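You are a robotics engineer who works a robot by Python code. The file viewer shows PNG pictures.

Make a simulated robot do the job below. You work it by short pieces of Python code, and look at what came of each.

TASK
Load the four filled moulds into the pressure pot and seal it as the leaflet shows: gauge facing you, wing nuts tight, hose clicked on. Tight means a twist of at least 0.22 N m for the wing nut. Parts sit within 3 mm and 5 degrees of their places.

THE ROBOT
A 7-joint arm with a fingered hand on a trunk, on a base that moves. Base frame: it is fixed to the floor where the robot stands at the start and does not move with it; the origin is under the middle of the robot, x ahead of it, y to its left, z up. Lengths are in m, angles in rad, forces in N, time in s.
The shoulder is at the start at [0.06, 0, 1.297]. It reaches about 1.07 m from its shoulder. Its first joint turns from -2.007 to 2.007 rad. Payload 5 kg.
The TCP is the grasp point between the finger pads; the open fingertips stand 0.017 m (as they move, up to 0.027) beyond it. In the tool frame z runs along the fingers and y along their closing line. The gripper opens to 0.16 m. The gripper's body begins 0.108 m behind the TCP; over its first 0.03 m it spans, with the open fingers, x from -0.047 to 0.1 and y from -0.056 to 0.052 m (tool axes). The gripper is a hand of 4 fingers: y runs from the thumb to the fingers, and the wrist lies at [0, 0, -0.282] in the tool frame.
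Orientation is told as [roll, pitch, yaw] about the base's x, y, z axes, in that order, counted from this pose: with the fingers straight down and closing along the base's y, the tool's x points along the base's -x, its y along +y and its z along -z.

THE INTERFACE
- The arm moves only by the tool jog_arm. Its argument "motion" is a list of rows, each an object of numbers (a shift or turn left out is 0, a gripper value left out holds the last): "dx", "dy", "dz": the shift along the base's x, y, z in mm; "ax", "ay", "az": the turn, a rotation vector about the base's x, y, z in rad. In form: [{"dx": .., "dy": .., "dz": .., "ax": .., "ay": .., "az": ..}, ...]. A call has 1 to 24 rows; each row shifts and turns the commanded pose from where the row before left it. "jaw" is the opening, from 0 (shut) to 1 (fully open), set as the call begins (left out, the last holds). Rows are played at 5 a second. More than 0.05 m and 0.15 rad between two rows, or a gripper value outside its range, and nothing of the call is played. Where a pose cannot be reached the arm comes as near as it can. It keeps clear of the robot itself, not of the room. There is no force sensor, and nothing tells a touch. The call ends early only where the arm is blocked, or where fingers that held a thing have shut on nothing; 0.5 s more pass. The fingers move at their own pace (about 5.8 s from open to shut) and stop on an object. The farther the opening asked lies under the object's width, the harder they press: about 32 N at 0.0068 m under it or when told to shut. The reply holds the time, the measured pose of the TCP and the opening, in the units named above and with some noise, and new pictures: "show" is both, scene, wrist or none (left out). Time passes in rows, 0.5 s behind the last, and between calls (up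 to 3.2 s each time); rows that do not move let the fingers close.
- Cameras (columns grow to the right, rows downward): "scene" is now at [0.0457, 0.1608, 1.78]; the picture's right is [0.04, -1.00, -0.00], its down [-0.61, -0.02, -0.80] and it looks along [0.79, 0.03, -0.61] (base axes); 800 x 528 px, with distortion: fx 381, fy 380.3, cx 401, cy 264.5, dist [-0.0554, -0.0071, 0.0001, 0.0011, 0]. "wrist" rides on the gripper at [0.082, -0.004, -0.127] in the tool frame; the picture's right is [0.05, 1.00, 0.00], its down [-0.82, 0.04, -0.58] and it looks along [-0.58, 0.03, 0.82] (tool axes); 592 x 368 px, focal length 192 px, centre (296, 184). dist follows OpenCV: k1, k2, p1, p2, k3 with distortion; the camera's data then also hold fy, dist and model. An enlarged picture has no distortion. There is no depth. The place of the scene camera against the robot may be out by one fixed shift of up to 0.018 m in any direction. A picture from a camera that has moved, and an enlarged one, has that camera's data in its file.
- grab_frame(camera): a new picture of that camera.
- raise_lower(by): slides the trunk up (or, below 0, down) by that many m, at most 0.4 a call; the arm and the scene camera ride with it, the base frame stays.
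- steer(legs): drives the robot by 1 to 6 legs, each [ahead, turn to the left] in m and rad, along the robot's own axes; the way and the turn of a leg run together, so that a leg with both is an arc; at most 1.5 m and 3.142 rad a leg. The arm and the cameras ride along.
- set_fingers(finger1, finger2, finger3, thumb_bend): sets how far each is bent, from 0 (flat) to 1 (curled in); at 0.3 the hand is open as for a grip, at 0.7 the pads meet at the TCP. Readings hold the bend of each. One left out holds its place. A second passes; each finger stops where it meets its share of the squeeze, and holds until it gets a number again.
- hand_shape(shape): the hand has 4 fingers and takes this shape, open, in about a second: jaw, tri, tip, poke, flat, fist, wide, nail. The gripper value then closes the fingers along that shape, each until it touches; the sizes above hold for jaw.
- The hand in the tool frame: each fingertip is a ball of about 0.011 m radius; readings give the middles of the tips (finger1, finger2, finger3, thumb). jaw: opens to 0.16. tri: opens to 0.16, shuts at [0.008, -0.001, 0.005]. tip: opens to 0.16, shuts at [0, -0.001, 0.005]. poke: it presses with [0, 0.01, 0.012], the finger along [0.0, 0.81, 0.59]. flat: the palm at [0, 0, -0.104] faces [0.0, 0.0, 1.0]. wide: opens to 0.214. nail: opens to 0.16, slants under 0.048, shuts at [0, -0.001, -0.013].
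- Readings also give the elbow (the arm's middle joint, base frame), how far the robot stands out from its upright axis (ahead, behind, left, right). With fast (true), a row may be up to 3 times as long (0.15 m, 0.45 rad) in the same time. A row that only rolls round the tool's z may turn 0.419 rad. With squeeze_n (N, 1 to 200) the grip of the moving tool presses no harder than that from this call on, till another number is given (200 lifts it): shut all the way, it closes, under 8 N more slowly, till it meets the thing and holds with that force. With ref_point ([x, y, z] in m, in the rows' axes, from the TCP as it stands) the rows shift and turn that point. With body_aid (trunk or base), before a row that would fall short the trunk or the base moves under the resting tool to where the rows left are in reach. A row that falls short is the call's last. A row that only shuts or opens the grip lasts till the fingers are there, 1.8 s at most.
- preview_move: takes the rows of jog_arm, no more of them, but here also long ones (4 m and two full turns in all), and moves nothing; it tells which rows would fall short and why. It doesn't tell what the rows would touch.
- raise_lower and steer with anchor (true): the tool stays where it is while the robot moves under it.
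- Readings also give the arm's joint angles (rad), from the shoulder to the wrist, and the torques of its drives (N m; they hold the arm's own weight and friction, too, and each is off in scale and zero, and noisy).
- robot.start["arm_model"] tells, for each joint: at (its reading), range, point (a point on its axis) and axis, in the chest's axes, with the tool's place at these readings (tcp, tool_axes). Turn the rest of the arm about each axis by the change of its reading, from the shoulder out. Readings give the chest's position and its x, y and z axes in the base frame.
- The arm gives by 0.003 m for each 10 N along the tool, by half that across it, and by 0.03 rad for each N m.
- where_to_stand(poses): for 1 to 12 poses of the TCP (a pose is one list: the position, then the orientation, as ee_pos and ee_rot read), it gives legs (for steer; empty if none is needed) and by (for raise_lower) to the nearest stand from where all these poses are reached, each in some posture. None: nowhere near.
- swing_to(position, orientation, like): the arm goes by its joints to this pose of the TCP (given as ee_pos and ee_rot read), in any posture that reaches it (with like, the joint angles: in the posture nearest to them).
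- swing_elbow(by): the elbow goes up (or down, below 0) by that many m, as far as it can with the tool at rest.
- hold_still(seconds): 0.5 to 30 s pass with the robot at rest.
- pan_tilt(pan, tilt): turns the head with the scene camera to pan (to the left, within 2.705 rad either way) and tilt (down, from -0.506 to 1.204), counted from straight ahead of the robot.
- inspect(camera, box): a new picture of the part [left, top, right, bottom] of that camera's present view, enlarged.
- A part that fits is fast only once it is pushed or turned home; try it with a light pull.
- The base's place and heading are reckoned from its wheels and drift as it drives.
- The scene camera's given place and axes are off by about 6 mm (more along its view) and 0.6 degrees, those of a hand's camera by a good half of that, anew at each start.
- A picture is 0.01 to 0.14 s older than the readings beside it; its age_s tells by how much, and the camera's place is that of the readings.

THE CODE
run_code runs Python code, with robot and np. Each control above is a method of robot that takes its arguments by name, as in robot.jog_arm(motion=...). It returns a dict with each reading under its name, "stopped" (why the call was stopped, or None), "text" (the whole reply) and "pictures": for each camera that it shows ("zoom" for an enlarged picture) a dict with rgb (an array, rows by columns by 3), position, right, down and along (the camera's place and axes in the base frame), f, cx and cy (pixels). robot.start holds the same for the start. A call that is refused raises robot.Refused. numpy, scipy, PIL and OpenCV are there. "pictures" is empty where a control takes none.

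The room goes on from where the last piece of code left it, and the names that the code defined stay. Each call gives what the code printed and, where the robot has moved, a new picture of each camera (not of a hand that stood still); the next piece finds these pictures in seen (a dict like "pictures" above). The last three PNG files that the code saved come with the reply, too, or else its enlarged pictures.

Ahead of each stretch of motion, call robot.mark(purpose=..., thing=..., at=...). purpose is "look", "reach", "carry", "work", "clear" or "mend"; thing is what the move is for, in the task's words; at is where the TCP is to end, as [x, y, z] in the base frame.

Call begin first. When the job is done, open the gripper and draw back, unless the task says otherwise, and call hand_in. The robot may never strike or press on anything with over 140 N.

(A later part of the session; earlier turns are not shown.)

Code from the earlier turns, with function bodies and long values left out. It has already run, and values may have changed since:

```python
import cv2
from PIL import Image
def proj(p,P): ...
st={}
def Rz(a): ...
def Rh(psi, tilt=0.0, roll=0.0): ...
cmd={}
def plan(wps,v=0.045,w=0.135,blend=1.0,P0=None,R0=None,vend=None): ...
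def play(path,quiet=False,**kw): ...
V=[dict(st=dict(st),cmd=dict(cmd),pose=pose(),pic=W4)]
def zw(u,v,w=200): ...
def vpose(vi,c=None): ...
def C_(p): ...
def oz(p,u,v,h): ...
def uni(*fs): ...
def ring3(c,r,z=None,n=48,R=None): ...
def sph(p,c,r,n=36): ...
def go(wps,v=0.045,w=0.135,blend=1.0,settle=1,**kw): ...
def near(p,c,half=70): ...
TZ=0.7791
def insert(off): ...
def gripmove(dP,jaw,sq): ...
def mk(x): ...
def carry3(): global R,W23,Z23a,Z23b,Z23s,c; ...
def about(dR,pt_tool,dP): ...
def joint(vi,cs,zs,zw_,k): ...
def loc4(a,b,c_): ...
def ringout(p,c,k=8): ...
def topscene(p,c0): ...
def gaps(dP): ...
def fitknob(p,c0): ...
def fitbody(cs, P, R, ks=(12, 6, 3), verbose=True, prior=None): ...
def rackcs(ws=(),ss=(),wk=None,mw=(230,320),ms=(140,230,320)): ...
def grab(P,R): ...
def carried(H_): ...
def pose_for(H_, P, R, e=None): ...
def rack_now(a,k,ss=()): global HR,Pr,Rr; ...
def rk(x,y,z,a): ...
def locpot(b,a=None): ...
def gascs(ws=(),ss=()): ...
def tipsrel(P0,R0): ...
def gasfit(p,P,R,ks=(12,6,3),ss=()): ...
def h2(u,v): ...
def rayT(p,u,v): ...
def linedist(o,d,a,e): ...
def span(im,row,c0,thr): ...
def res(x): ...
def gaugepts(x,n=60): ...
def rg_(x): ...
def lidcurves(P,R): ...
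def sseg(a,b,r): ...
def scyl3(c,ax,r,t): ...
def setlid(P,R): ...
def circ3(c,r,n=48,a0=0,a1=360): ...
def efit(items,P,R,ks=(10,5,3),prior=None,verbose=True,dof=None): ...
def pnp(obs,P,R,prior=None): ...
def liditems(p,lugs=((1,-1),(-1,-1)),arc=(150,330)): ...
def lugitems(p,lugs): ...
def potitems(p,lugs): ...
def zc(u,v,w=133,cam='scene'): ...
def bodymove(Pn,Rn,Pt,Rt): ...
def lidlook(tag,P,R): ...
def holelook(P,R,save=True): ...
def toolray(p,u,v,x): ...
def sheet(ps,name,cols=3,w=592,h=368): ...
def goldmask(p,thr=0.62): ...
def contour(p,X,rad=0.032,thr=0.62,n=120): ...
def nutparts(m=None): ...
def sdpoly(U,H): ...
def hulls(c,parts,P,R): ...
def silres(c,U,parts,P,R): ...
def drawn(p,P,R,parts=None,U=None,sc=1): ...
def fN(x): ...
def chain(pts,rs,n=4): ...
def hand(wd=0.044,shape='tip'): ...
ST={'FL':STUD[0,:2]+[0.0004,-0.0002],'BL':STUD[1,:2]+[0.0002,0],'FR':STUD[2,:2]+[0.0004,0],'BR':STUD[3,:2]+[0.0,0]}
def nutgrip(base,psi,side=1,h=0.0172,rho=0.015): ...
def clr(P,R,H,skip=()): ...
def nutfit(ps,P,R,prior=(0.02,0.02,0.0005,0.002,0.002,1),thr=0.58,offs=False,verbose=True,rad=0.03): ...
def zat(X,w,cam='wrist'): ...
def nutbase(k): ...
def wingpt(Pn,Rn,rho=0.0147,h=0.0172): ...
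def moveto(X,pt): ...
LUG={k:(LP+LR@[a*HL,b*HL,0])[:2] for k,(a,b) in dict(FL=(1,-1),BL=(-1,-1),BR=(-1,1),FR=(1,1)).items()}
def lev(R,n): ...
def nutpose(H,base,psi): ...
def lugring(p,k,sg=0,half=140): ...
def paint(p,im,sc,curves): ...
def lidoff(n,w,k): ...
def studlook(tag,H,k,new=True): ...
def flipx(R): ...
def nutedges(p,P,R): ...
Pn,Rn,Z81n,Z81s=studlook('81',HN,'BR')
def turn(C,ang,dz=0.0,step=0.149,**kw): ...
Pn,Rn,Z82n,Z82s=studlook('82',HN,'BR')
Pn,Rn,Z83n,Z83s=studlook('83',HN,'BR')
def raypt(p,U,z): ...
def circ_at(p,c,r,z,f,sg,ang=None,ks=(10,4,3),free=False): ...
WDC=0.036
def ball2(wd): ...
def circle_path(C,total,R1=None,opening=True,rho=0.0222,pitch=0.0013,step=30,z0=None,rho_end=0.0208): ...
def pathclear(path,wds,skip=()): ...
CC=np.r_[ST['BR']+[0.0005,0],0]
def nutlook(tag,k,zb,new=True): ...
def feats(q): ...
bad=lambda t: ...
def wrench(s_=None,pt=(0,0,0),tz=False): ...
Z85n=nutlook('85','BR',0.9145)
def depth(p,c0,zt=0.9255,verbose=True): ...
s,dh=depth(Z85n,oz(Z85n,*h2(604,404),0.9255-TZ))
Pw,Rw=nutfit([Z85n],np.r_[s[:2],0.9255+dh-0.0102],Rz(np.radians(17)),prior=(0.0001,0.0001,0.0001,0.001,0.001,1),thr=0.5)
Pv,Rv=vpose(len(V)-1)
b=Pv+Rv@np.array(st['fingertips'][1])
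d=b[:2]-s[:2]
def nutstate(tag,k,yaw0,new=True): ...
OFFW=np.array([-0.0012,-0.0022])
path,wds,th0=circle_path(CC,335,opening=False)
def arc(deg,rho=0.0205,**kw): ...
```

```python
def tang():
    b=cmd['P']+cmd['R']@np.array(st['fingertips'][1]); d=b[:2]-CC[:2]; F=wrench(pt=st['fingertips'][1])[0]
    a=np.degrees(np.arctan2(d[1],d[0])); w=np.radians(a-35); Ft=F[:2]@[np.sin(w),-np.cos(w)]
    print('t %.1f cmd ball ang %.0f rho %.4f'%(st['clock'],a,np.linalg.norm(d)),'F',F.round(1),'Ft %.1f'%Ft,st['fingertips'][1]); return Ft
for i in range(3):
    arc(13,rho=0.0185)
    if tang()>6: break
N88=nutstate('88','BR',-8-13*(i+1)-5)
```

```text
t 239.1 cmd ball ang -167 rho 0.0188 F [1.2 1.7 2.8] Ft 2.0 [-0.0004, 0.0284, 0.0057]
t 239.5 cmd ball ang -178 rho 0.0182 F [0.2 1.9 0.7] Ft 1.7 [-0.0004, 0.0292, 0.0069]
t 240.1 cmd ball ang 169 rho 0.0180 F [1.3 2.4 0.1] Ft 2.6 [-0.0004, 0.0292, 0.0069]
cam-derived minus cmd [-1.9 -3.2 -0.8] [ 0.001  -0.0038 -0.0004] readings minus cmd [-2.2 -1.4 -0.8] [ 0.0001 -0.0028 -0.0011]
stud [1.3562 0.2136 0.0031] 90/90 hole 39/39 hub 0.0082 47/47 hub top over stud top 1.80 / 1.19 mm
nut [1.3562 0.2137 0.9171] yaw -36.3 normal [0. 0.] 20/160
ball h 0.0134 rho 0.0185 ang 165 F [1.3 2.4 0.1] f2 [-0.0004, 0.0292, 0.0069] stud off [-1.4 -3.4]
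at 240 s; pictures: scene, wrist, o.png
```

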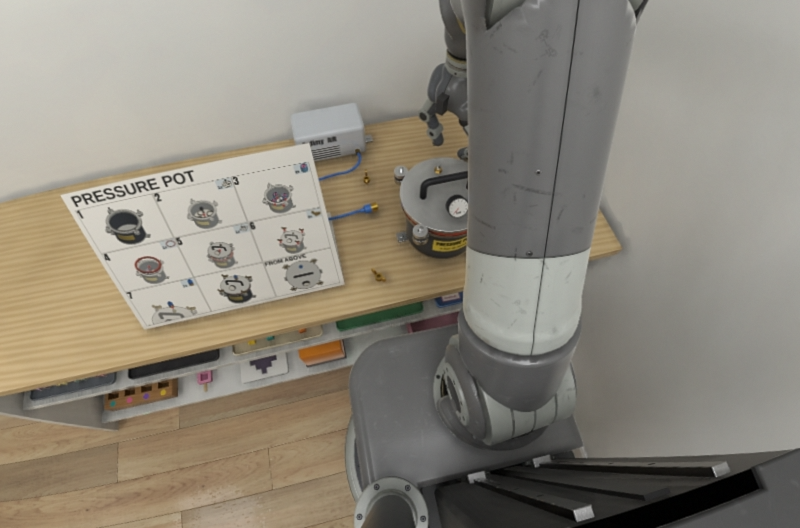

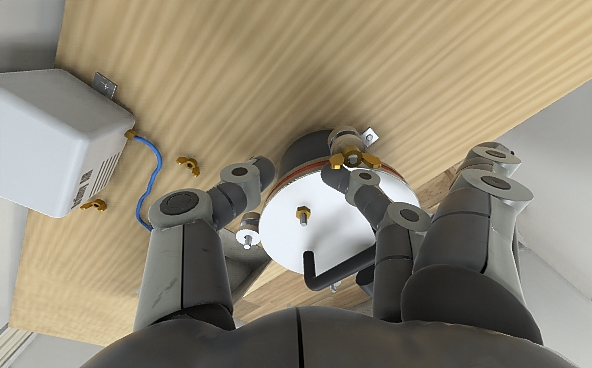

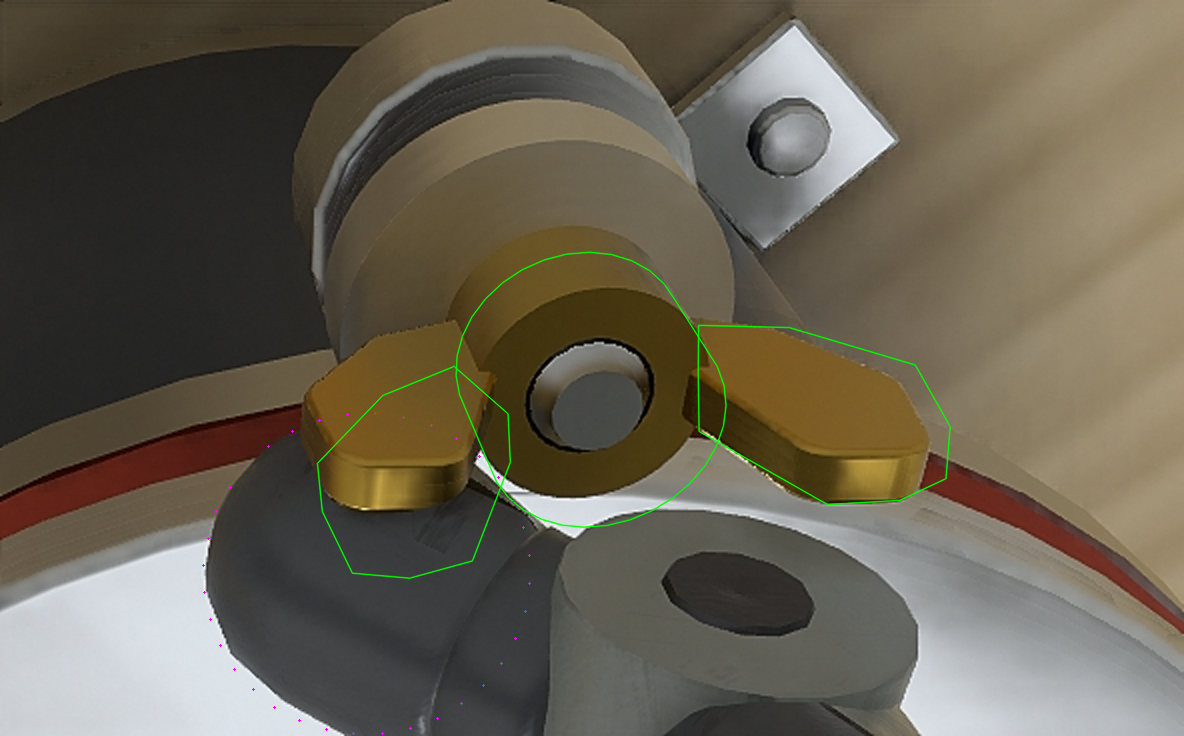

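```python
def depth(p,c0,dh0=0.0,zt=0.9255,verbose=True):
    s,q1=circ_at(p,c0,0.0032,zt,'blue',-1,free=True,ks=(20,10,4,3))
    o=C_(p)['position']; d=s[:2]-o[:2]; t=np.linalg.norm(d)/(o[2]-zt); e=d/np.linalg.norm(d)
    h,q2=circ_at(p,s[:2]+e*t*dh0,0.0044,zt,'gray',1,ks=(4,3,3)); g,q3=circ_at(p,h,0.0082,zt,'gray',0,ks=(3,2,2),free=True)
    if verbose: print('stud',s.round(4),q1,'hole',q2,'hub',g[2].round(4),q3,'hub top over stud top %.2f / %.2f mm'%((h[:2]-s[:2])@e/t*1e3,(g[:2]-s[:2])@e/t*1e3))
    return s,(h[:2]-s[:2])@e/t
depth.__defaults__=(-0.0024,0.9255,True)
depth(N88[0],ST['BR']+OFFW)
for i in range(8):
    arc(14 if i<2 else 20,rho=0.0185)
    tang()
    if np.linalg.norm(wrench()[0][:2])>5.5: break
n=nutlook('89','BR',0); Image.fromarray(n['rgb']).resize((1184,736),Image.BICUBIC).save('o.png')
```

```text
stud [1.3562 0.2136 0.0031] 90/90 hole 79/79 hub 0.0081 78/78 hub top over stud top -2.30 / -2.26 mm
t 241.0 cmd ball ang 154 rho 0.0186 F [1.6 2.9 0.6] Ft 2.8 [-0.0007, 0.0285, 0.0069]
t 241.6 cmd ball ang 138 rho 0.0196 F [ 2.8  2.9 -1.2] Ft 3.4 [-0.0001, 0.0272, 0.006]
t 242.5 cmd ball ang 117 rho 0.0189 F [ 4.8  4.3 -1.4] Ft 4.1 [0.0003, 0.028, 0.0068]
cam-derived minus cmd [-3.1 -3.7 -0.6] [-0.0027 -0.0038 -0.0019] readings minus cmd [-3.6 -1.8 -1. ] [-0.0027 -0.0026 -0.003 ]
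at 242 s; pictures: scene, wrist, o.png
```

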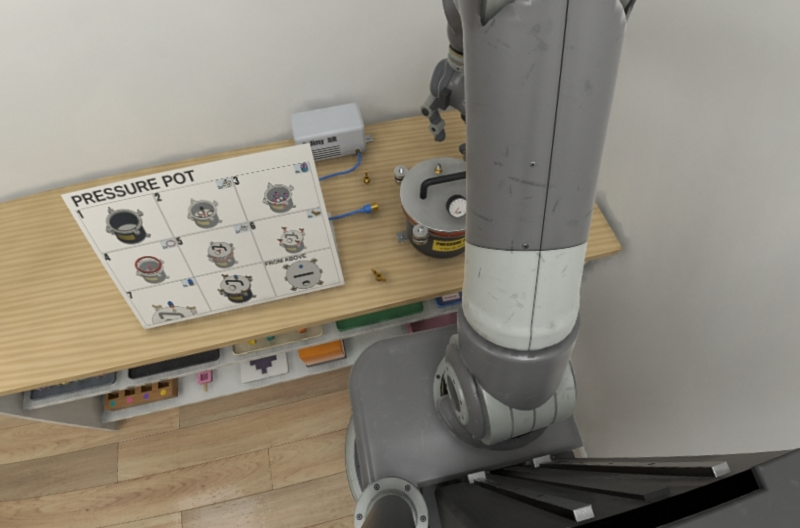

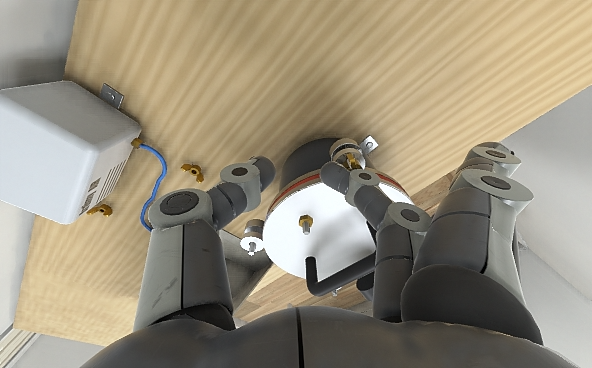

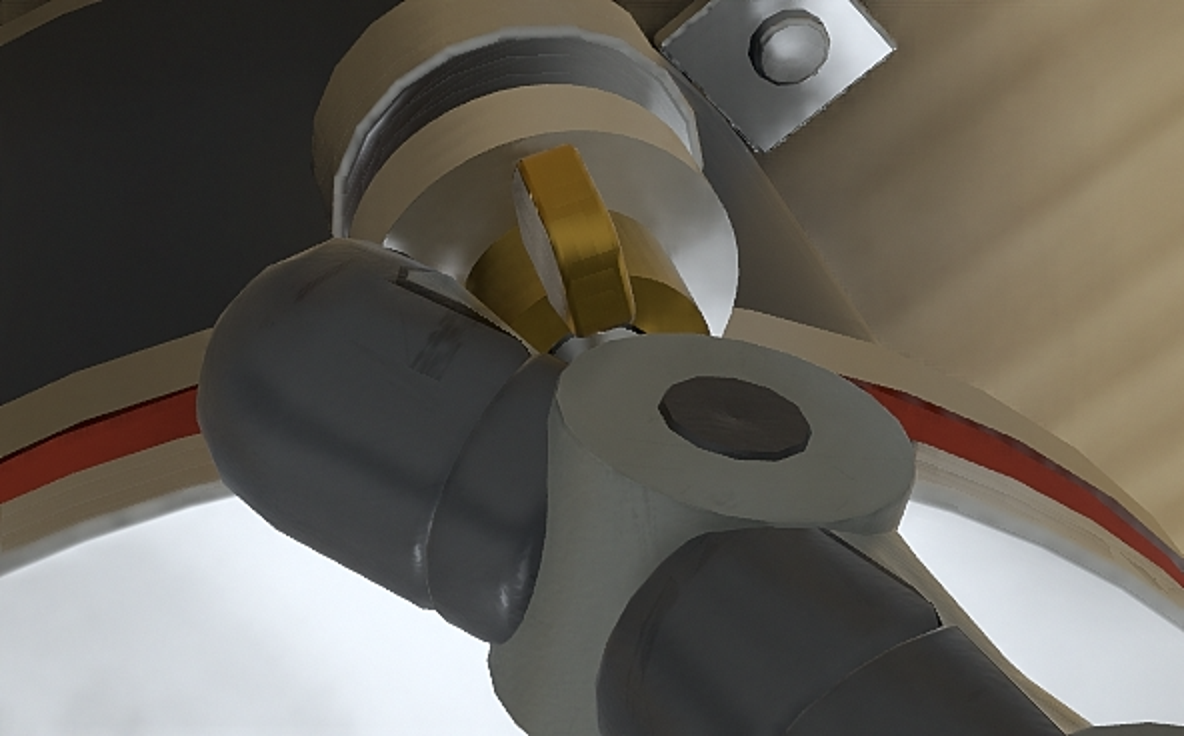

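```python
arc(50,rho=0.0205); tang()
n=nutlook('90','BR',0); Z90s=zat(np.r_[ST['BR'],0.93],50,'scene')
Pw,Rw=nutfit([n],np.r_[ST['BR']+OFFW,0.9127],Rz(np.radians(15)),prior=(0.001,0.001,0.0005,0.001,0.001,1),thr=0.5,rad=0.02)
Image.fromarray(drawn(n,Pw,Rw,sc=2)).save('o.png')
```

```text
t 243.6 cmd ball ang 72 rho 0.0221 F [ 1.6 -1.3 -1.1] Ft 2.0 [0.0007, 0.0264, 0.0073]
cam-derived minus cmd [-4.2 -1.1 -0.7] [ 0.0006 -0.0054  0.0077] readings minus cmd [-3.4 -0.   0.5] [-0.0004 -0.0054  0.0049]
nut [1.355  0.2138 0.9129] yaw 1.9 normal [-0.  0.] 127/160
at 244 s; pictures: scene, wrist, o.png
```

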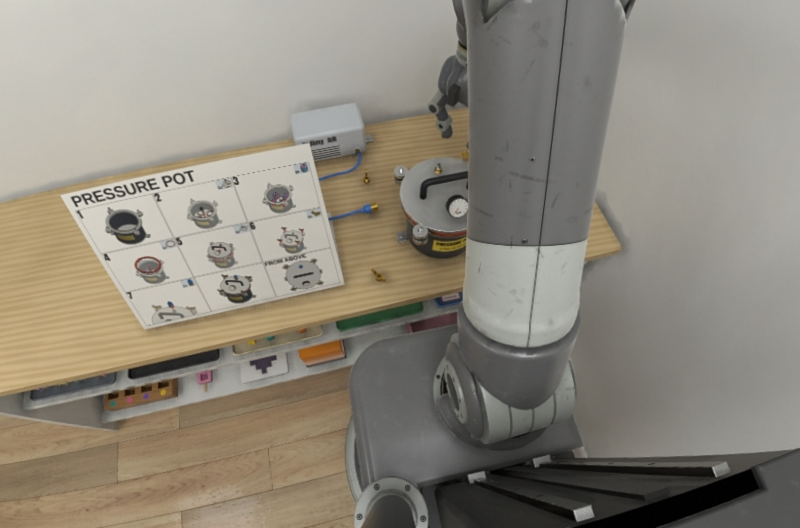

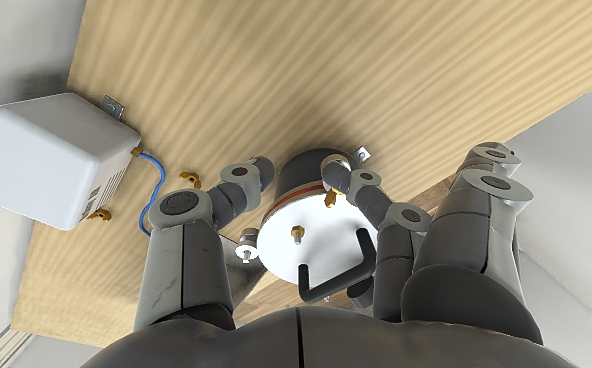

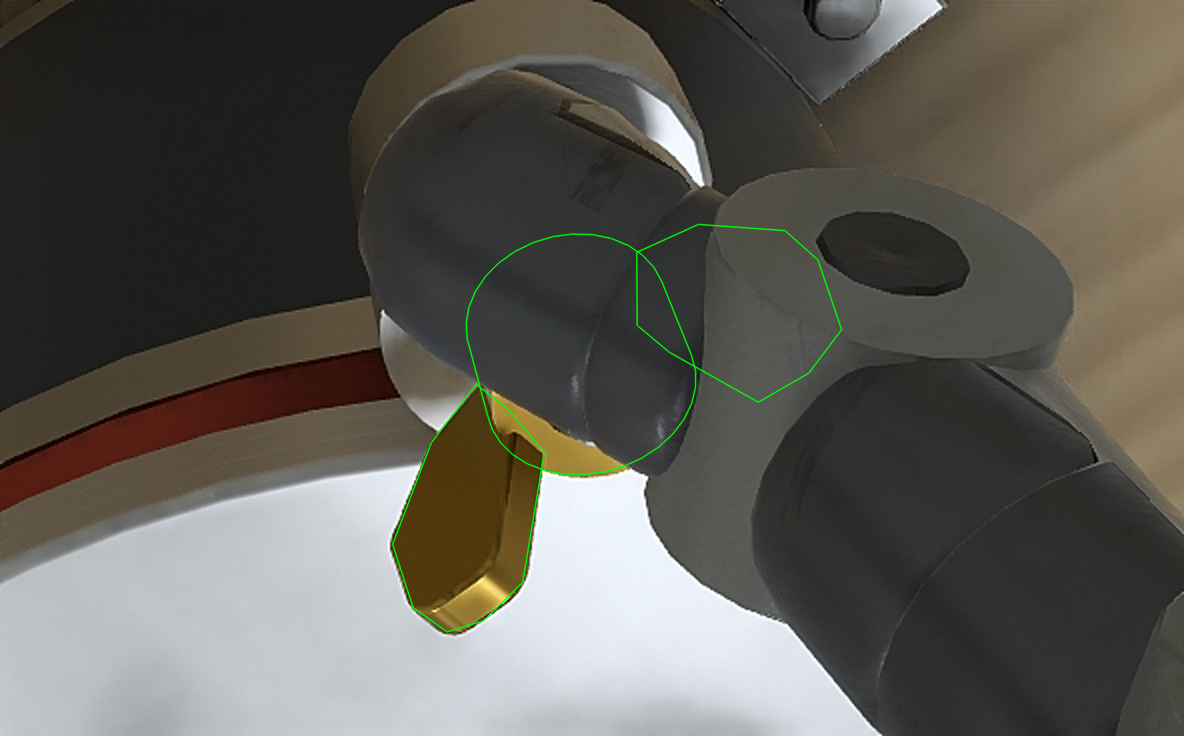

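```python
for d_ in (35,25,20,16,15,15,18):
    arc(d_,rho=0.019); tang()
    if np.linalg.norm(wrench()[0][:2])>5.5: break
b=cmd['P']+cmd['R']@ball2(WDC); N91=nutstate('91','BR',np.degrees(np.arctan2(*(b[:2]-CC[:2])[::-1]))-35)
```

```text
t 245.5 cmd ball ang 28 rho 0.0194 F [-0.2 -2.1  0.3] Ft 2.1 [0.0001, 0.03, 0.0067]
t 246.4 cmd ball ang 6 rho 0.0199 F [-0.9 -1.4  1.3] Ft 1.7 [0.0004, 0.0293, 0.0057]
t 247.3 cmd ball ang -13 rho 0.0188 F [-1.1 -0.9  0.2] Ft 1.4 [-0.0003, 0.0283, 0.006]
t 248.1 cmd ball ang -28 rho 0.0198 F [-1.4 -1.7  1.1] Ft 2.1 [0.0002, 0.0291, 0.0059]
t 248.9 cmd ball ang -44 rho 0.0203 F [-1.9 -0.6 -0.1] Ft 2.0 [-0.0001, 0.0296, 0.0066]
t 249.6 cmd ball ang -59 rho 0.0195 F [-2.1 -0.2 -0.7] Ft 2.1 [-0.0004, 0.0287, 0.0061]
t 250.4 cmd ball ang -74 rho 0.0205 F [-2.3 -0.2 -0.8] Ft 2.2 [0.0, 0.03, 0.0072]
cam-derived minus cmd [-2.2 -2.  -1. ] [ 0.0002 -0.0032  0.0087] readings minus cmd [-2.2  0.2 -1.2] [-0.0003 -0.002   0.0058]
stud [1.3571 0.2153 0.0033] 47/49 hole 35/35 hub 0.0081 50/50 hub top over stud top -2.01 / -0.63 mm
nut [1.357  0.2153 0.9133] yaw -113.3 normal [ 0. -0.] 24/160
ball h 0.0166 rho 0.0190 ang -76 F [-2.3 -0.2 -0.8] f2 [0.0, 0.03, 0.0072] stud off [-0.5 -1.7]
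at 250 s; pictures: scene, wrist, o.png
```

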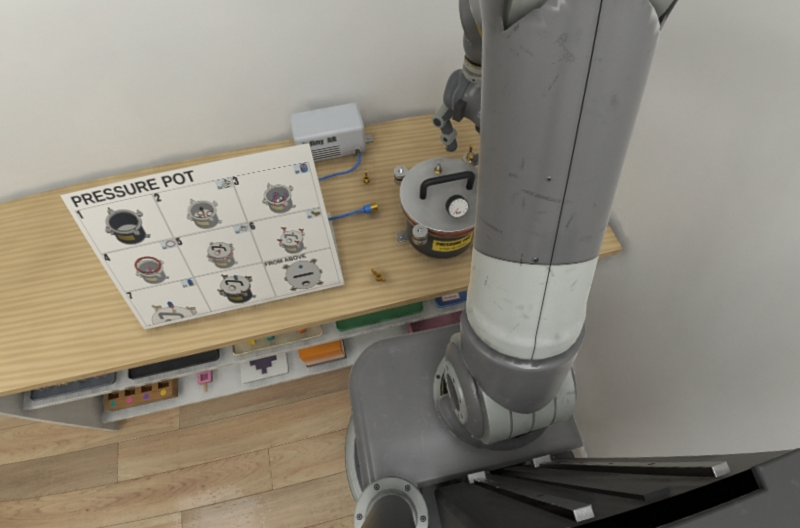

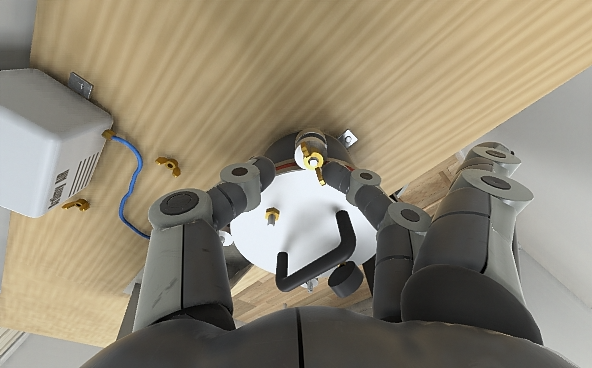

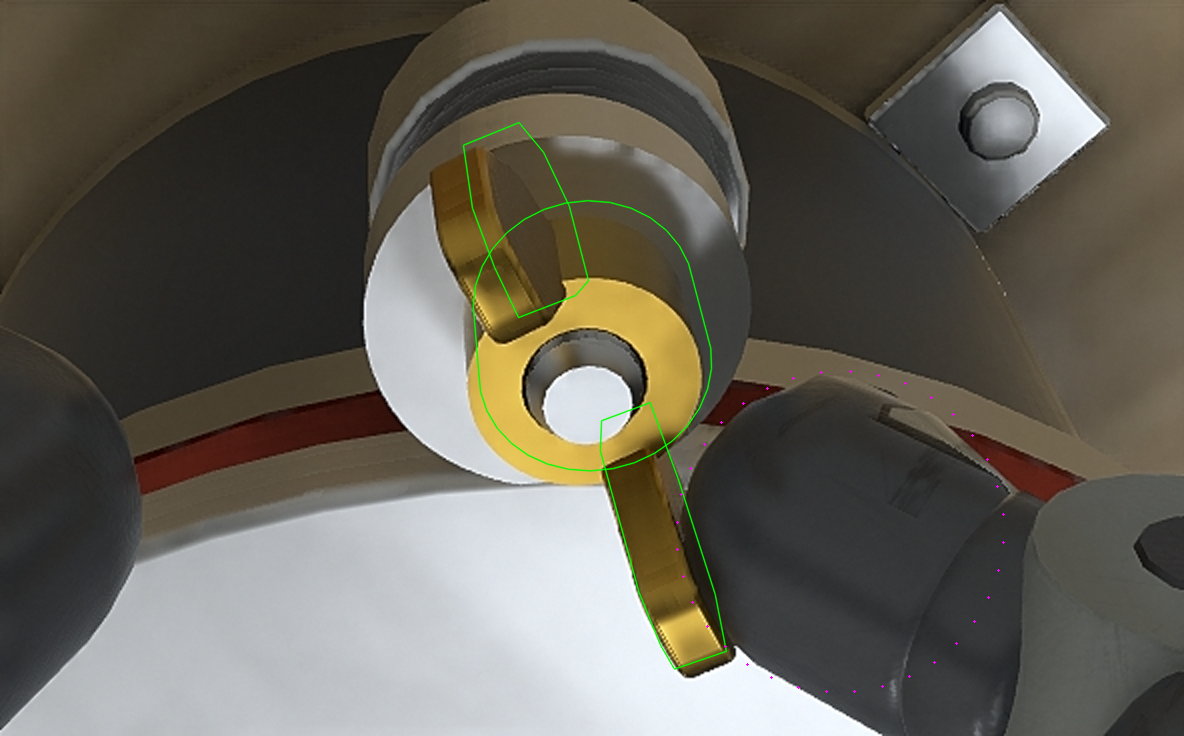

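```python
n=N91[0]; Z91z=zw(313,158,66)
s,dh=depth(n,oz(n,*h2(588,406),0.9255-TZ),-0.003)
o=C_(n)['position']; d=s[:2]-o[:2]; t=np.linalg.norm(d)/(o[2]-0.9255); e=d/np.linalg.norm(d)
for z_ in (0.9115,0.9125,0.9135):
    print(z_,'hub bottom',circ_at(n,s,0.0081,z_,'blue',0,ang=near(n,s,90),ks=(4,3,2)),'lug',circ_at(n,s[:2]+[-0.0009,0.0009],0.014,z_,'blue',0,ang=near(n,s,120),ks=(6,3,2),free=True),s)
Pw,Rw=nutfit([n],np.r_[s[:2],0.9255+dh-0.0102],Rz(np.radians(70)),prior=(0.0001,0.0001,0.0001,0.001,0.001,1),thr=0.5)
Z91s=zat(np.r_[ST['BR'],0.92],40,'scene')
Image.fromarray(Z91z['rgb']).resize((1184,736),Image.BICUBIC).save('o.png'); Image.fromarray(Z91s['rgb']).save('o2.png')
```

```text
stud [1.3554 0.2144 0.0031] 90/90 hole 72/72 hub 0.0081 75/75 hub top over stud top -2.81 / -2.85 mm
0.9115 hub bottom (array([1.3552, 0.2141, 0.0081]), '71/71') lug (array([1.3543, 0.2151, 0.0142]), '78/78') [1.3554 0.2144 0.0031]
0.9125 hub bottom (array([1.3554, 0.2145, 0.0081]), '72/72') lug (array([1.3546, 0.2155, 0.0141]), '88/88') [1.3554 0.2144 0.0031]
0.9135 hub bottom (array([1.3557, 0.2148, 0.0081]), '72/72') lug (array([1.3548, 0.2158, 0.0141]), '90/90') [1.3554 0.2144 0.0031]
nut [1.3554 0.2145 0.9124] yaw 71.7 normal [0. 0.] 66/160
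at 250 s; pictures: o.png, o2.png
```

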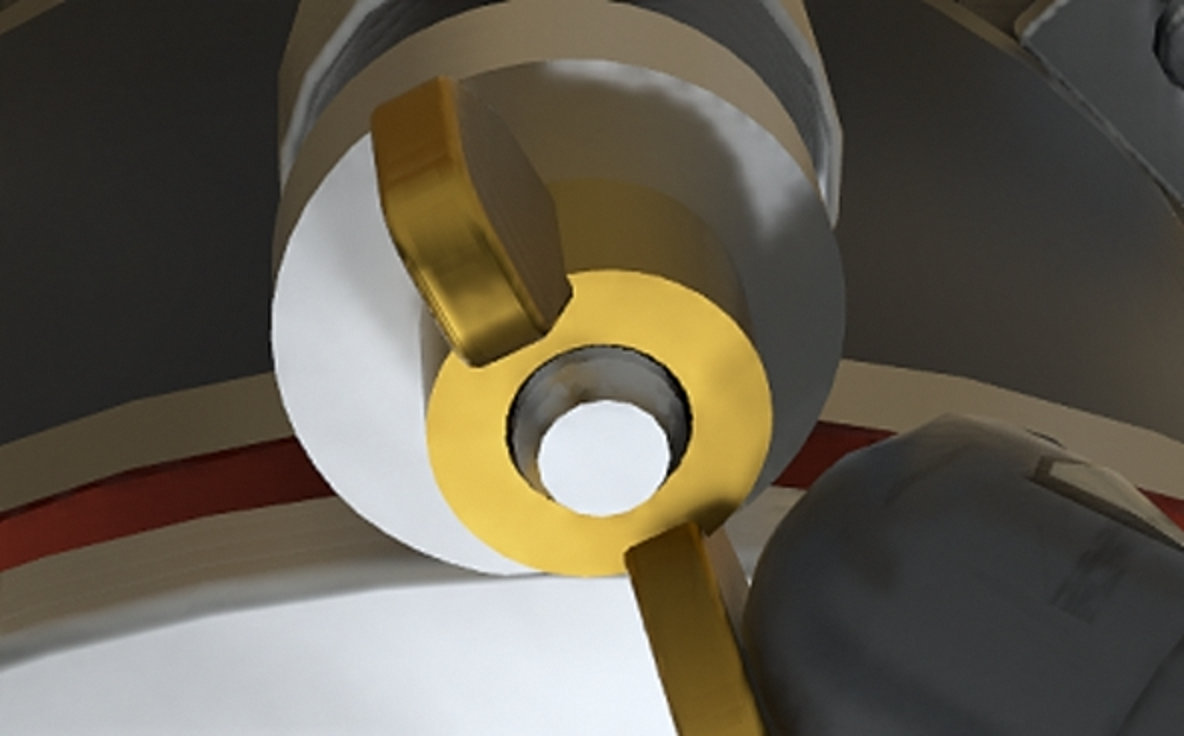

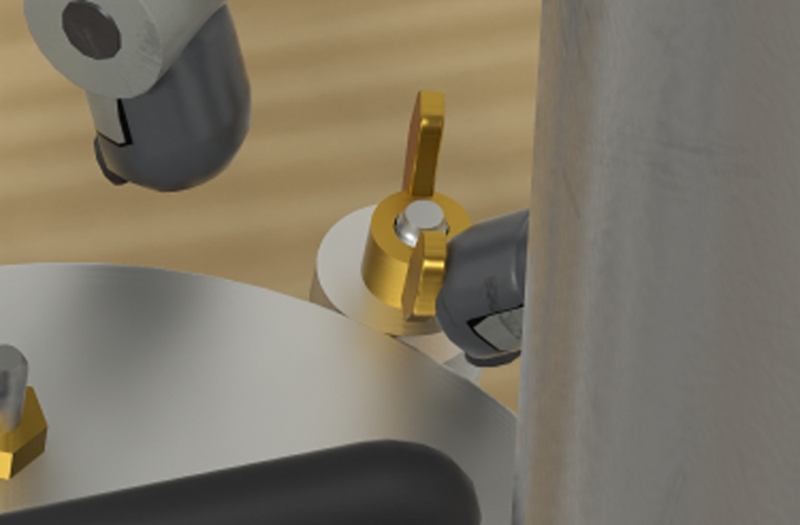

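```python
for d_ in (40,28,18,15,15):
    arc(d_,rho=0.0187); tang()
    if np.linalg.norm(wrench()[0][:2])>4.5: break
def nutstate(tag,k,yaw0,dh0=-0.003,new=True,c0=None):
    n=nutlook(tag,k,0,new); c=C_(n)
    # the stud's top: the unsaturated disc nearest to where it is expected
    im=cv2.GaussianBlur(n['rgb'],(0,0),1).astype(float); sat=(im.max(2)-im.min(2))/(im.max(2)+10)
    u=proj(c,np.r_[ST[k]+(OFFW if c0 is None else c0),0.9255])[0]; px=c['f']/((np.r_[ST[k],0.9255]-c['position'])@c['along'])
    yy,xx=np.mgrid[-60:61,-60:61]; rr=np.hypot(xx,yy)/px; K=((rr>0.005)&(rr<0.007))/((rr>0.005)&(rr<0.007)).sum()-(rr<0.003)/(rr<0.003).sum()
    sc=cv2.filter2D(sat,-1,K); Y,X=np.mgrid[:sc.shape[0],:sc.shape[1]]; sc[np.hypot(X-u[0],Y-u[1])>0.005*px]=-9; j=np.unravel_index(sc.argmax(),sc.shape)
    s,dh=depth(n,oz(n,j[1],j[0],0.9255-TZ),dh0)
    Pw,Rw=nutfit([n],np.r_[s[:2],0.9255+dh-0.0102],Rz(np.radians(yaw0)),prior=(0.0001,0.0001,0.0001,0.001,0.001,1),thr=0.5)
    Pv,Rv=vpose(len(V)-1); b=Pv+Rv@np.array(st['fingertips'][1]); d=b[:2]-s[:2]; F=wrench(pt=st['fingertips'][1])[0]
    w_=Rw[:2,0]*np.sign(Rw[:2,0]@d); nrm=np.array([w_[1],-w_[0]]); cp=w_*min(w_@d,0.019)-nrm*0.002; tq=-(cp[0]*F[1]-cp[1]*F[0])
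    print('ball h %.4f rho %.4f ang %.0f'%(b[2]-Pw[2],np.linalg.norm(d),np.degrees(np.arctan2(d[1],d[0]))),'radial %.4f behind %.4f'%(w_@d,-nrm@d),'F',F.round(1),'twist %.3f'%tq,'f2',st['fingertips'][1],'stud off',((s[:2]-ST[k])*1e3).round(1))
    Image.fromarray(paint(n,drawn(n,Pw,Rw,sc=2),2,[(sph(n,b,0.010),(255,0,255))])).save('o.png')
    return n,s,dh,Pw,Rw,b,F
def ballang(): b=cmd['P']+cmd['R']@ball2(WDC); return np.degrees(np.arctan2(*(b[:2]-CC[:2])[::-1]))
N92=nutstate('92','BR',ballang()-32)
```

```text
t 251.5 cmd ball ang -111 rho 0.0200 F [-3.2  2.1  0.2] Ft 3.5 [-0.0004, 0.0304, 0.0065]
t 252.4 cmd ball ang -137 rho 0.0183 F [-2.8  4.4  0.2] Ft 4.8 [0.0004, 0.0306, 0.0066]
cam-derived minus cmd [-1.1 -4.3 -1.7] [-0.0023 -0.0031  0.005 ] readings minus cmd [-0.5 -1.1 -2. ] [-0.0025 -0.0025  0.0026]
stud [1.3565 0.2167 0.0034] 51/53 hole 36/36 hub 0.0082 29/29 hub top over stud top -3.29 / -4.18 mm
nut [1.3565 0.2167 0.912 ] yaw -178.6 normal [-0.  0.] 6/160
ball h 0.0178 rho 0.0189 ang -131 radial 0.0126 behind 0.0140 F [-2.8  4.4  0.2] twist 0.062 f2 [0.0004, 0.0306, 0.0066] stud off [-1.1 -0.3]
at 252 s; pictures: scene, wrist, o.png
```

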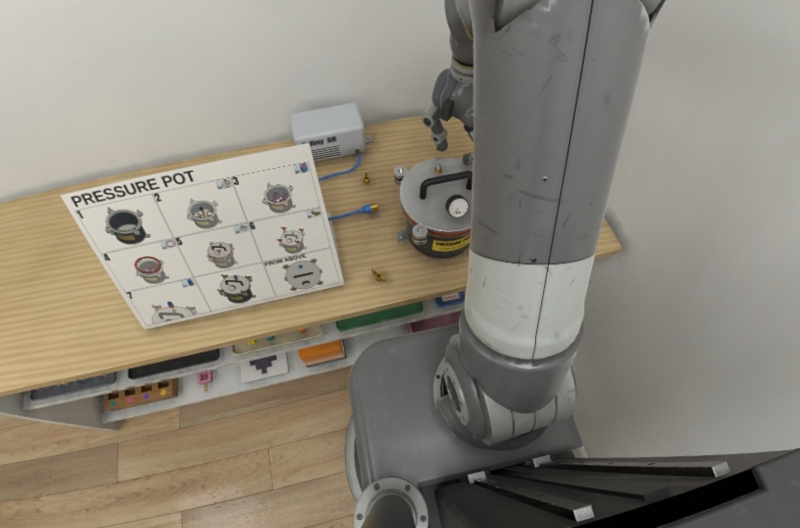

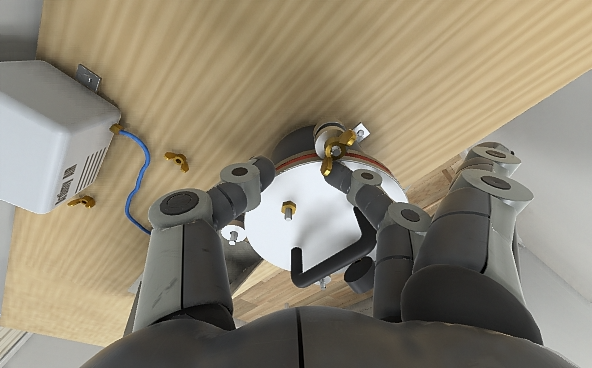

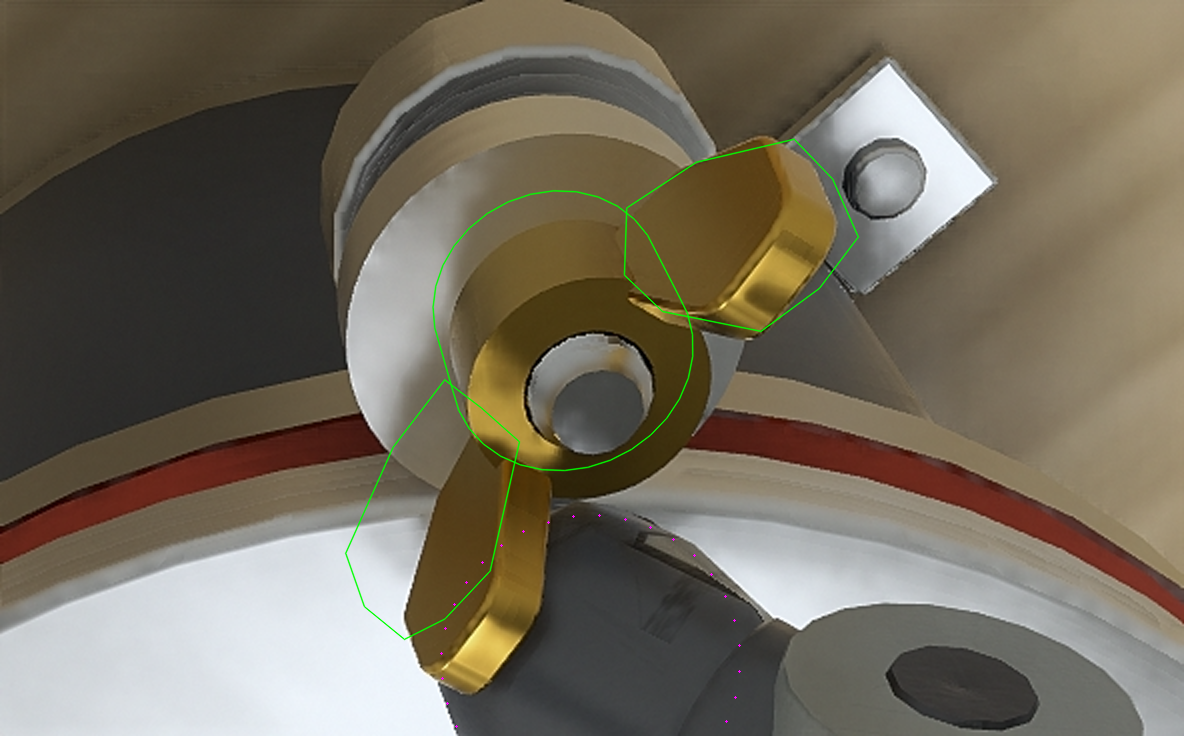

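```python
def nutstate(tag,k,yaw0,dh0=-0.003,new=True,c0=None,n=None):
    n=nutlook(tag,k,0,new) if n is None else n; c=C_(n); zt=0.9255+dh0
    im=cv2.GaussianBlur(n['rgb'],(0,0),1).astype(float); sat=(im.max(2)-im.min(2))/(im.max(2)+10)
    u=proj(c,np.r_[ST[k]+(OFFW if c0 is None else c0),zt])[0]; px=c['f']/((np.r_[ST[k],zt]-c['position'])@c['along'])
    yy,xx=np.mgrid[-70:71,-70:71]; rr=np.hypot(xx,yy)/px; K=((rr>0.005)&(rr<0.0072))/((rr>0.005)&(rr<0.0072)).sum()-(rr<0.004)/(rr<0.004).sum()
    sc=cv2.filter2D(sat,-1,K); Y,X=np.mgrid[:sc.shape[0],:sc.shape[1]]; sc[np.hypot(X-u[0],Y-u[1])>0.005*px]=-9; j=np.unravel_index(sc.argmax(),sc.shape)
    h,q2=circ_at(n,oz(n,j[1],j[0],zt-TZ),0.0043,zt,'gray',1,ks=(6,3,3)); s,q3=circ_at(n,h,0.0081,zt,'gray',0,ks=(4,2,2),free=True)
    t_,q1=circ_at(n,s,0.0031,0.9255,'gray',0,ks=(4,2,2)); o=c['position']; d=s[:2]-o[:2]; t=np.linalg.norm(d)/(o[2]-zt); e=d/np.linalg.norm(d); dh=dh0+(s[:2]-t_[:2])@e/t
    print('hub',s[2].round(4),q2,q3,'stud',q1,'hub top over stud top %.2f mm'%(dh*1e3))
    Pw,Rw=nutfit([n],np.r_[s[:2],zt-0.0102],Rz(np.radians(yaw0)),prior=(0.0001,0.0001,0.0001,0.001,0.001,1),thr=0.5)
    Pv,Rv=vpose(n['vi']); b=Pv+Rv@np.array(st['fingertips'][1]); d=b[:2]-s[:2]; F=wrench(pt=st['fingertips'][1])[0]
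    w_=Rw[:2,0]*np.sign(Rw[:2,0]@d); nrm=np.array([w_[1],-w_[0]]); cp=w_*min(w_@d,0.019)-nrm*0.002; tq=-(cp[0]*F[1]-cp[1]*F[0])
    print('ball h %.4f rho %.4f ang %.0f'%(b[2]-Pw[2],np.linalg.norm(d),np.degrees(np.arctan2(d[1],d[0]))),'radial %.4f behind %.4f'%(w_@d,-nrm@d),'F',F.round(1),'twist %.3f'%tq,'f2',st['fingertips'][1],'stud off',((s[:2]-ST[k])*1e3).round(1))
    Image.fromarray(paint(n,drawn(n,Pw,Rw,sc=2),2,[(sph(n,b,0.010),(255,0,255))])).save('o.png')
    return n,s,dh,Pw,Rw,b,F
N92=nutstate('92','BR',ballang()-32,n=N92[0])
for i,d_ in enumerate((25,22)):
    arc(d_,rho=0.0195); Ft=tang()
    N93=nutstate('93%d'%i,'BR',ballang()-28)
    if Ft>14: break
```

```text
hub 0.0081 77/77 80/80 stud 90/90 hub top over stud top -3.24 mm
nut [1.356  0.2143 0.9123] yaw -166.4 normal [-0. -0.] 65/160
ball h 0.0175 rho 0.0168 ang -135 radial 0.0143 behind 0.0088 F [-2.8  4.4  0.2] twist 0.074 f2 [0.0004, 0.0306, 0.0066] stud off [-1.6 -2.7]
t 253.3 cmd ball ang -163 rho 0.0181 F [-2.7  8.9 -1.1] Ft 7.6 [0.0004, 0.0306, 0.0066]
cam-derived minus cmd [-1.1 -4.5 -0.9] [-0.0046 -0.0001  0.0032] readings minus cmd [-0.5 -2.6 -1.9] [-0.0064 -0.0017  0.0006]
hub 0.0081 66/66 82/82 stud 89/89 hub top over stud top -3.17 mm
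nut [1.3559 0.2147 0.9123] yaw 154.6 normal [-0. -0.] 24/160
ball h 0.0179 rho 0.0169 ang -159 radial 0.0116 behind 0.0123 F [-2.7  8.9 -1.1] twist 0.092 f2 [0.0004, 0.0306, 0.0066] stud off [-1.7 -2.3]
t 254.3 cmd ball ang 174 rho 0.0185 F [-0.1 13.2  0.1] Ft 9.9 [-0.0005, 0.0301, 0.0054]
cam-derived minus cmd [-1.7 -7.6 -2.2] [-0.0074  0.001  -0.0042] readings minus cmd [-0.9 -5.5 -2.5] [-0.0077  0.0014 -0.0048]
hub 0.0081 61/61 81/81 stud 89/89 hub top over stud top -3.32 mm
nut [1.3561 0.2148 0.9123] yaw 156.6 normal [-0. -0.] 60/160
ball h 0.0182 rho 0.0177 ang -173 radial 0.0154 behind 0.0089 F [-0.1 13.2  0.1] twist 0.196 f2 [-0.0005, 0.0301, 0.0054] stud off [-1.5 -2.3]
at 254 s; pictures: scene, wrist, o.png
```

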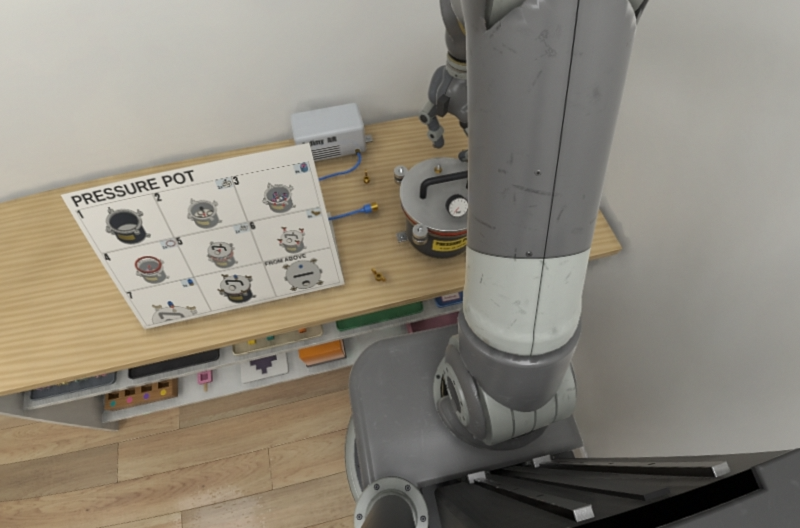

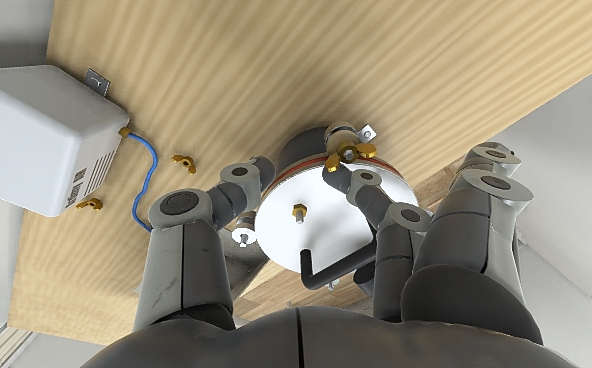

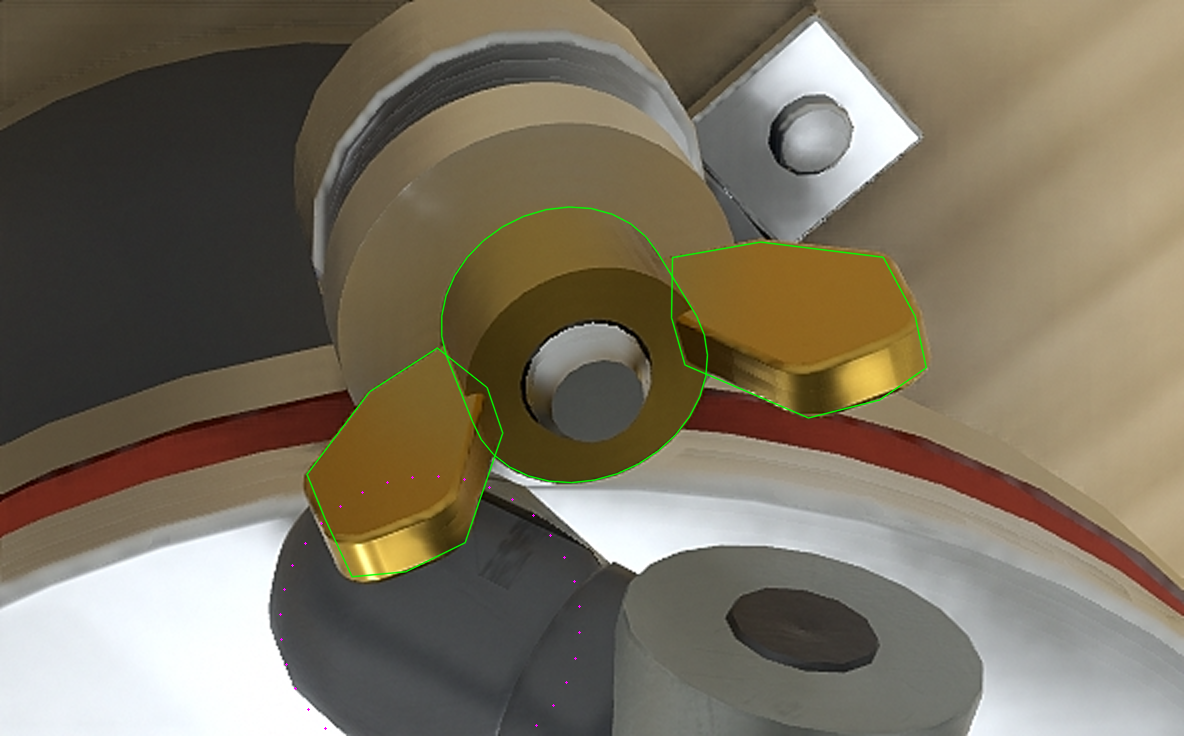

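```python
def push(N,dist,lead=6):
    n,s,dh,Pw,Rw,b,F=N; w_=Rw[:2,0]*np.sign(Rw[:2,0]@(b[:2]-s[:2])); d=b[:2]-s[:2]
    a=0.5*(np.arctan2(d[1],d[0])+np.unwrap([np.arctan2(d[1],d[0]),np.arctan2(w_[1],w_[0])])[1])-np.radians(90+lead)
    go([(cmd['P']+dist*np.array([np.cos(a),np.sin(a),0]),None,0.003)],settle=0); return np.degrees(np.arctan2(w_[1],w_[0]))
y=push(N93,0.0055,0)
N94=nutstate('94','BR',y-10,-0.0033)
```

```text
t 255.6 stop None | cmd [1.3216 0.2478 0.9382] fk-cmd [-3.4  1.4  0.2] ee-cmd [-5.7  1.4  0.2] rot err [ 0.001 -0.002  0.005] w 0.0292
   q [-0.101, 0.367, -0.312, 1.899, -0.141, 1.047, 1.834] tau [0.0, -15.56, -5.57, -9.0, -1.63, 0.29, 0.27] chest z 1.0867 elbow [ 1.217 -0.067  1.433]
cam-derived minus cmd [-5.7  2.2  1.1] [ 0.0013 -0.0036  0.0111] readings minus cmd [-4.6  1.4  0.2] [ 0.0011 -0.0022  0.005 ]
hub 0.0081 68/68 76/76 stud 85/85 hub top over stud top -3.30 mm
nut [1.3562 0.2135 0.912 ] yaw 144.6 normal [0. 0.] 72/160
ball h 0.0238 rho 0.0394 ang 142 radial 0.0393 behind -0.0021 F [ 4.4 -4.4 -2.6] twist -0.033 f2 [-0.001, 0.0144, 0.0029] stud off [-1.5 -3.6]
at 256 s; pictures: scene, wrist, o.png
```

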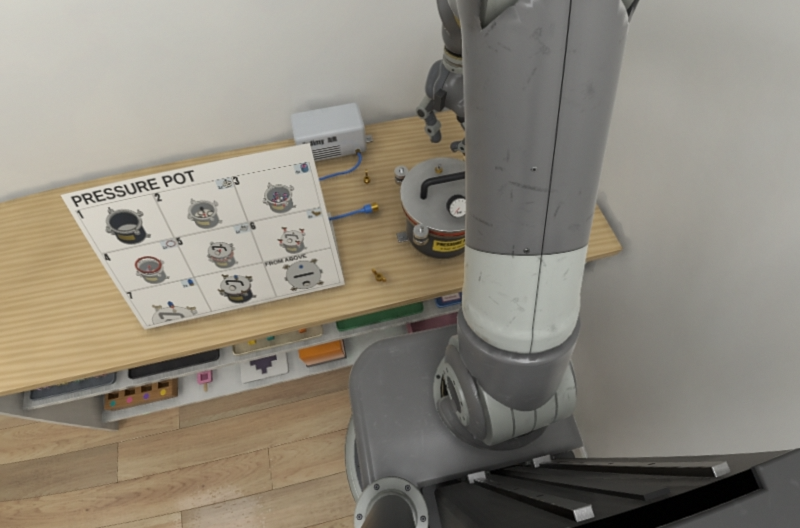

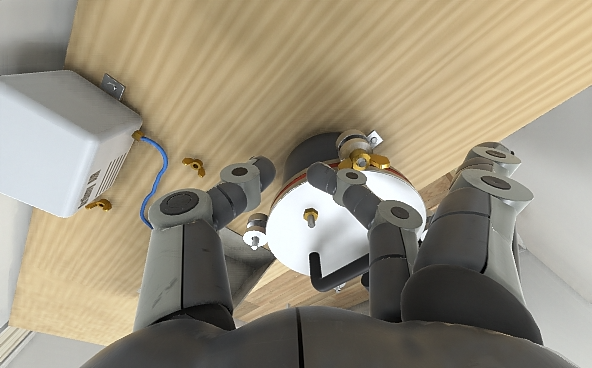

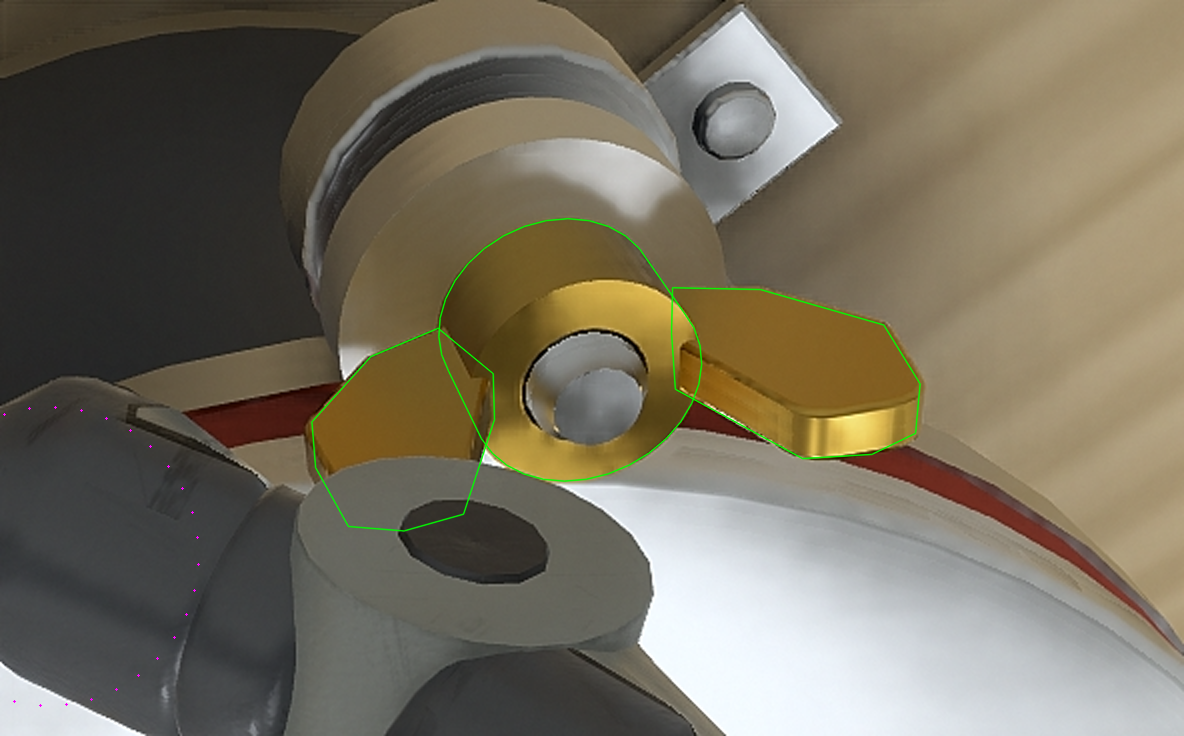

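```python
ZB=(cmd['P']+cmd['R']@ball2(WDC))[2]; print(ZB)
def ballpose(C,ang,rho,z,psi,wd):
    R=Rh(np.radians(psi),0,0); return np.r_[C[:2]+rho*np.array([np.cos(np.radians(ang)),np.sin(np.radians(ang))]),z]-R@ball2(wd),R
wd2=0.02
Pa,Ra=ballpose(CC,-35.4+47,0.0215,ZB-0.0005,-42,wd2)
wp=[(cmd['P']+[-0.003,0.002,0.018],None,0.01),((cmd['P']+Pa)/2+[0,0,0.028],Rh(np.radians(-90),0,0)),(Pa+[0,0,0.022],Ra),(Pa,Ra,0.009)]
path=plan(wp,w=0.148); pathclear(path,[max(wd2,WDC-0.0055*i) for i in range(len(path))],skip=('stBR',))
def nutsdf(P,R):
    w=[sseg(P+R@[sg*a,0,b],P+R@[sg*c,0,d],0.002) for sg in(-1,1) for a,b,c,d in ((0.012,0.0195,0.017,0.0195),(0.017,0.0195,0.0175,0.012),(0.0175,0.012,0.012,0.005),(0.012,0.0195,0.008,0.01),(0.015,0.018,0.01,0.006))]
    return uni(scyl3(P+R@[0,0,0.0051],R[:,2],0.008,0.0051),*w)
f=nutsdf(np.r_[CC[:2],0.9124+0.002],Rz(np.radians(144.6)))
for i,(P,R) in enumerate(path):
    H=hand(max(wd2,WDC-0.0055*i),'tip'); print(i,[int(1e3*(f(np.array(H[k])[:,:3]@R.T+P)-np.array(H[k])[:,3]).min()) for k in ('f2','th')],end='; ')
```

```text
0.9319814279642626
18 rows [(8, 'lid', 'th', 17), (13, 'handle', 'th', 17), (16, 'gasket', 'th', 17), (20, 'pot', 'th', 17), (40, 'nipple', 'th', 8)]
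0 [-8, 46]; 1 [-2, 45]; 2 [4, 43]; 3 [6, 38]; 4 [7, 34]; 5 [9, 29]; 6 [11, 25]; 7 [14, 22]; 8 [17, 19]; 9 [16, 17]; 10 [15, 17]; 11 [14, 17]; 12 [14, 19]; 13 [12, 19]; 14 [9, 16]; 15 [4, 12]; 16 [3, 9]; 17 [3, 8];
at 256 s; pictures: none, as the robot has not moved
```

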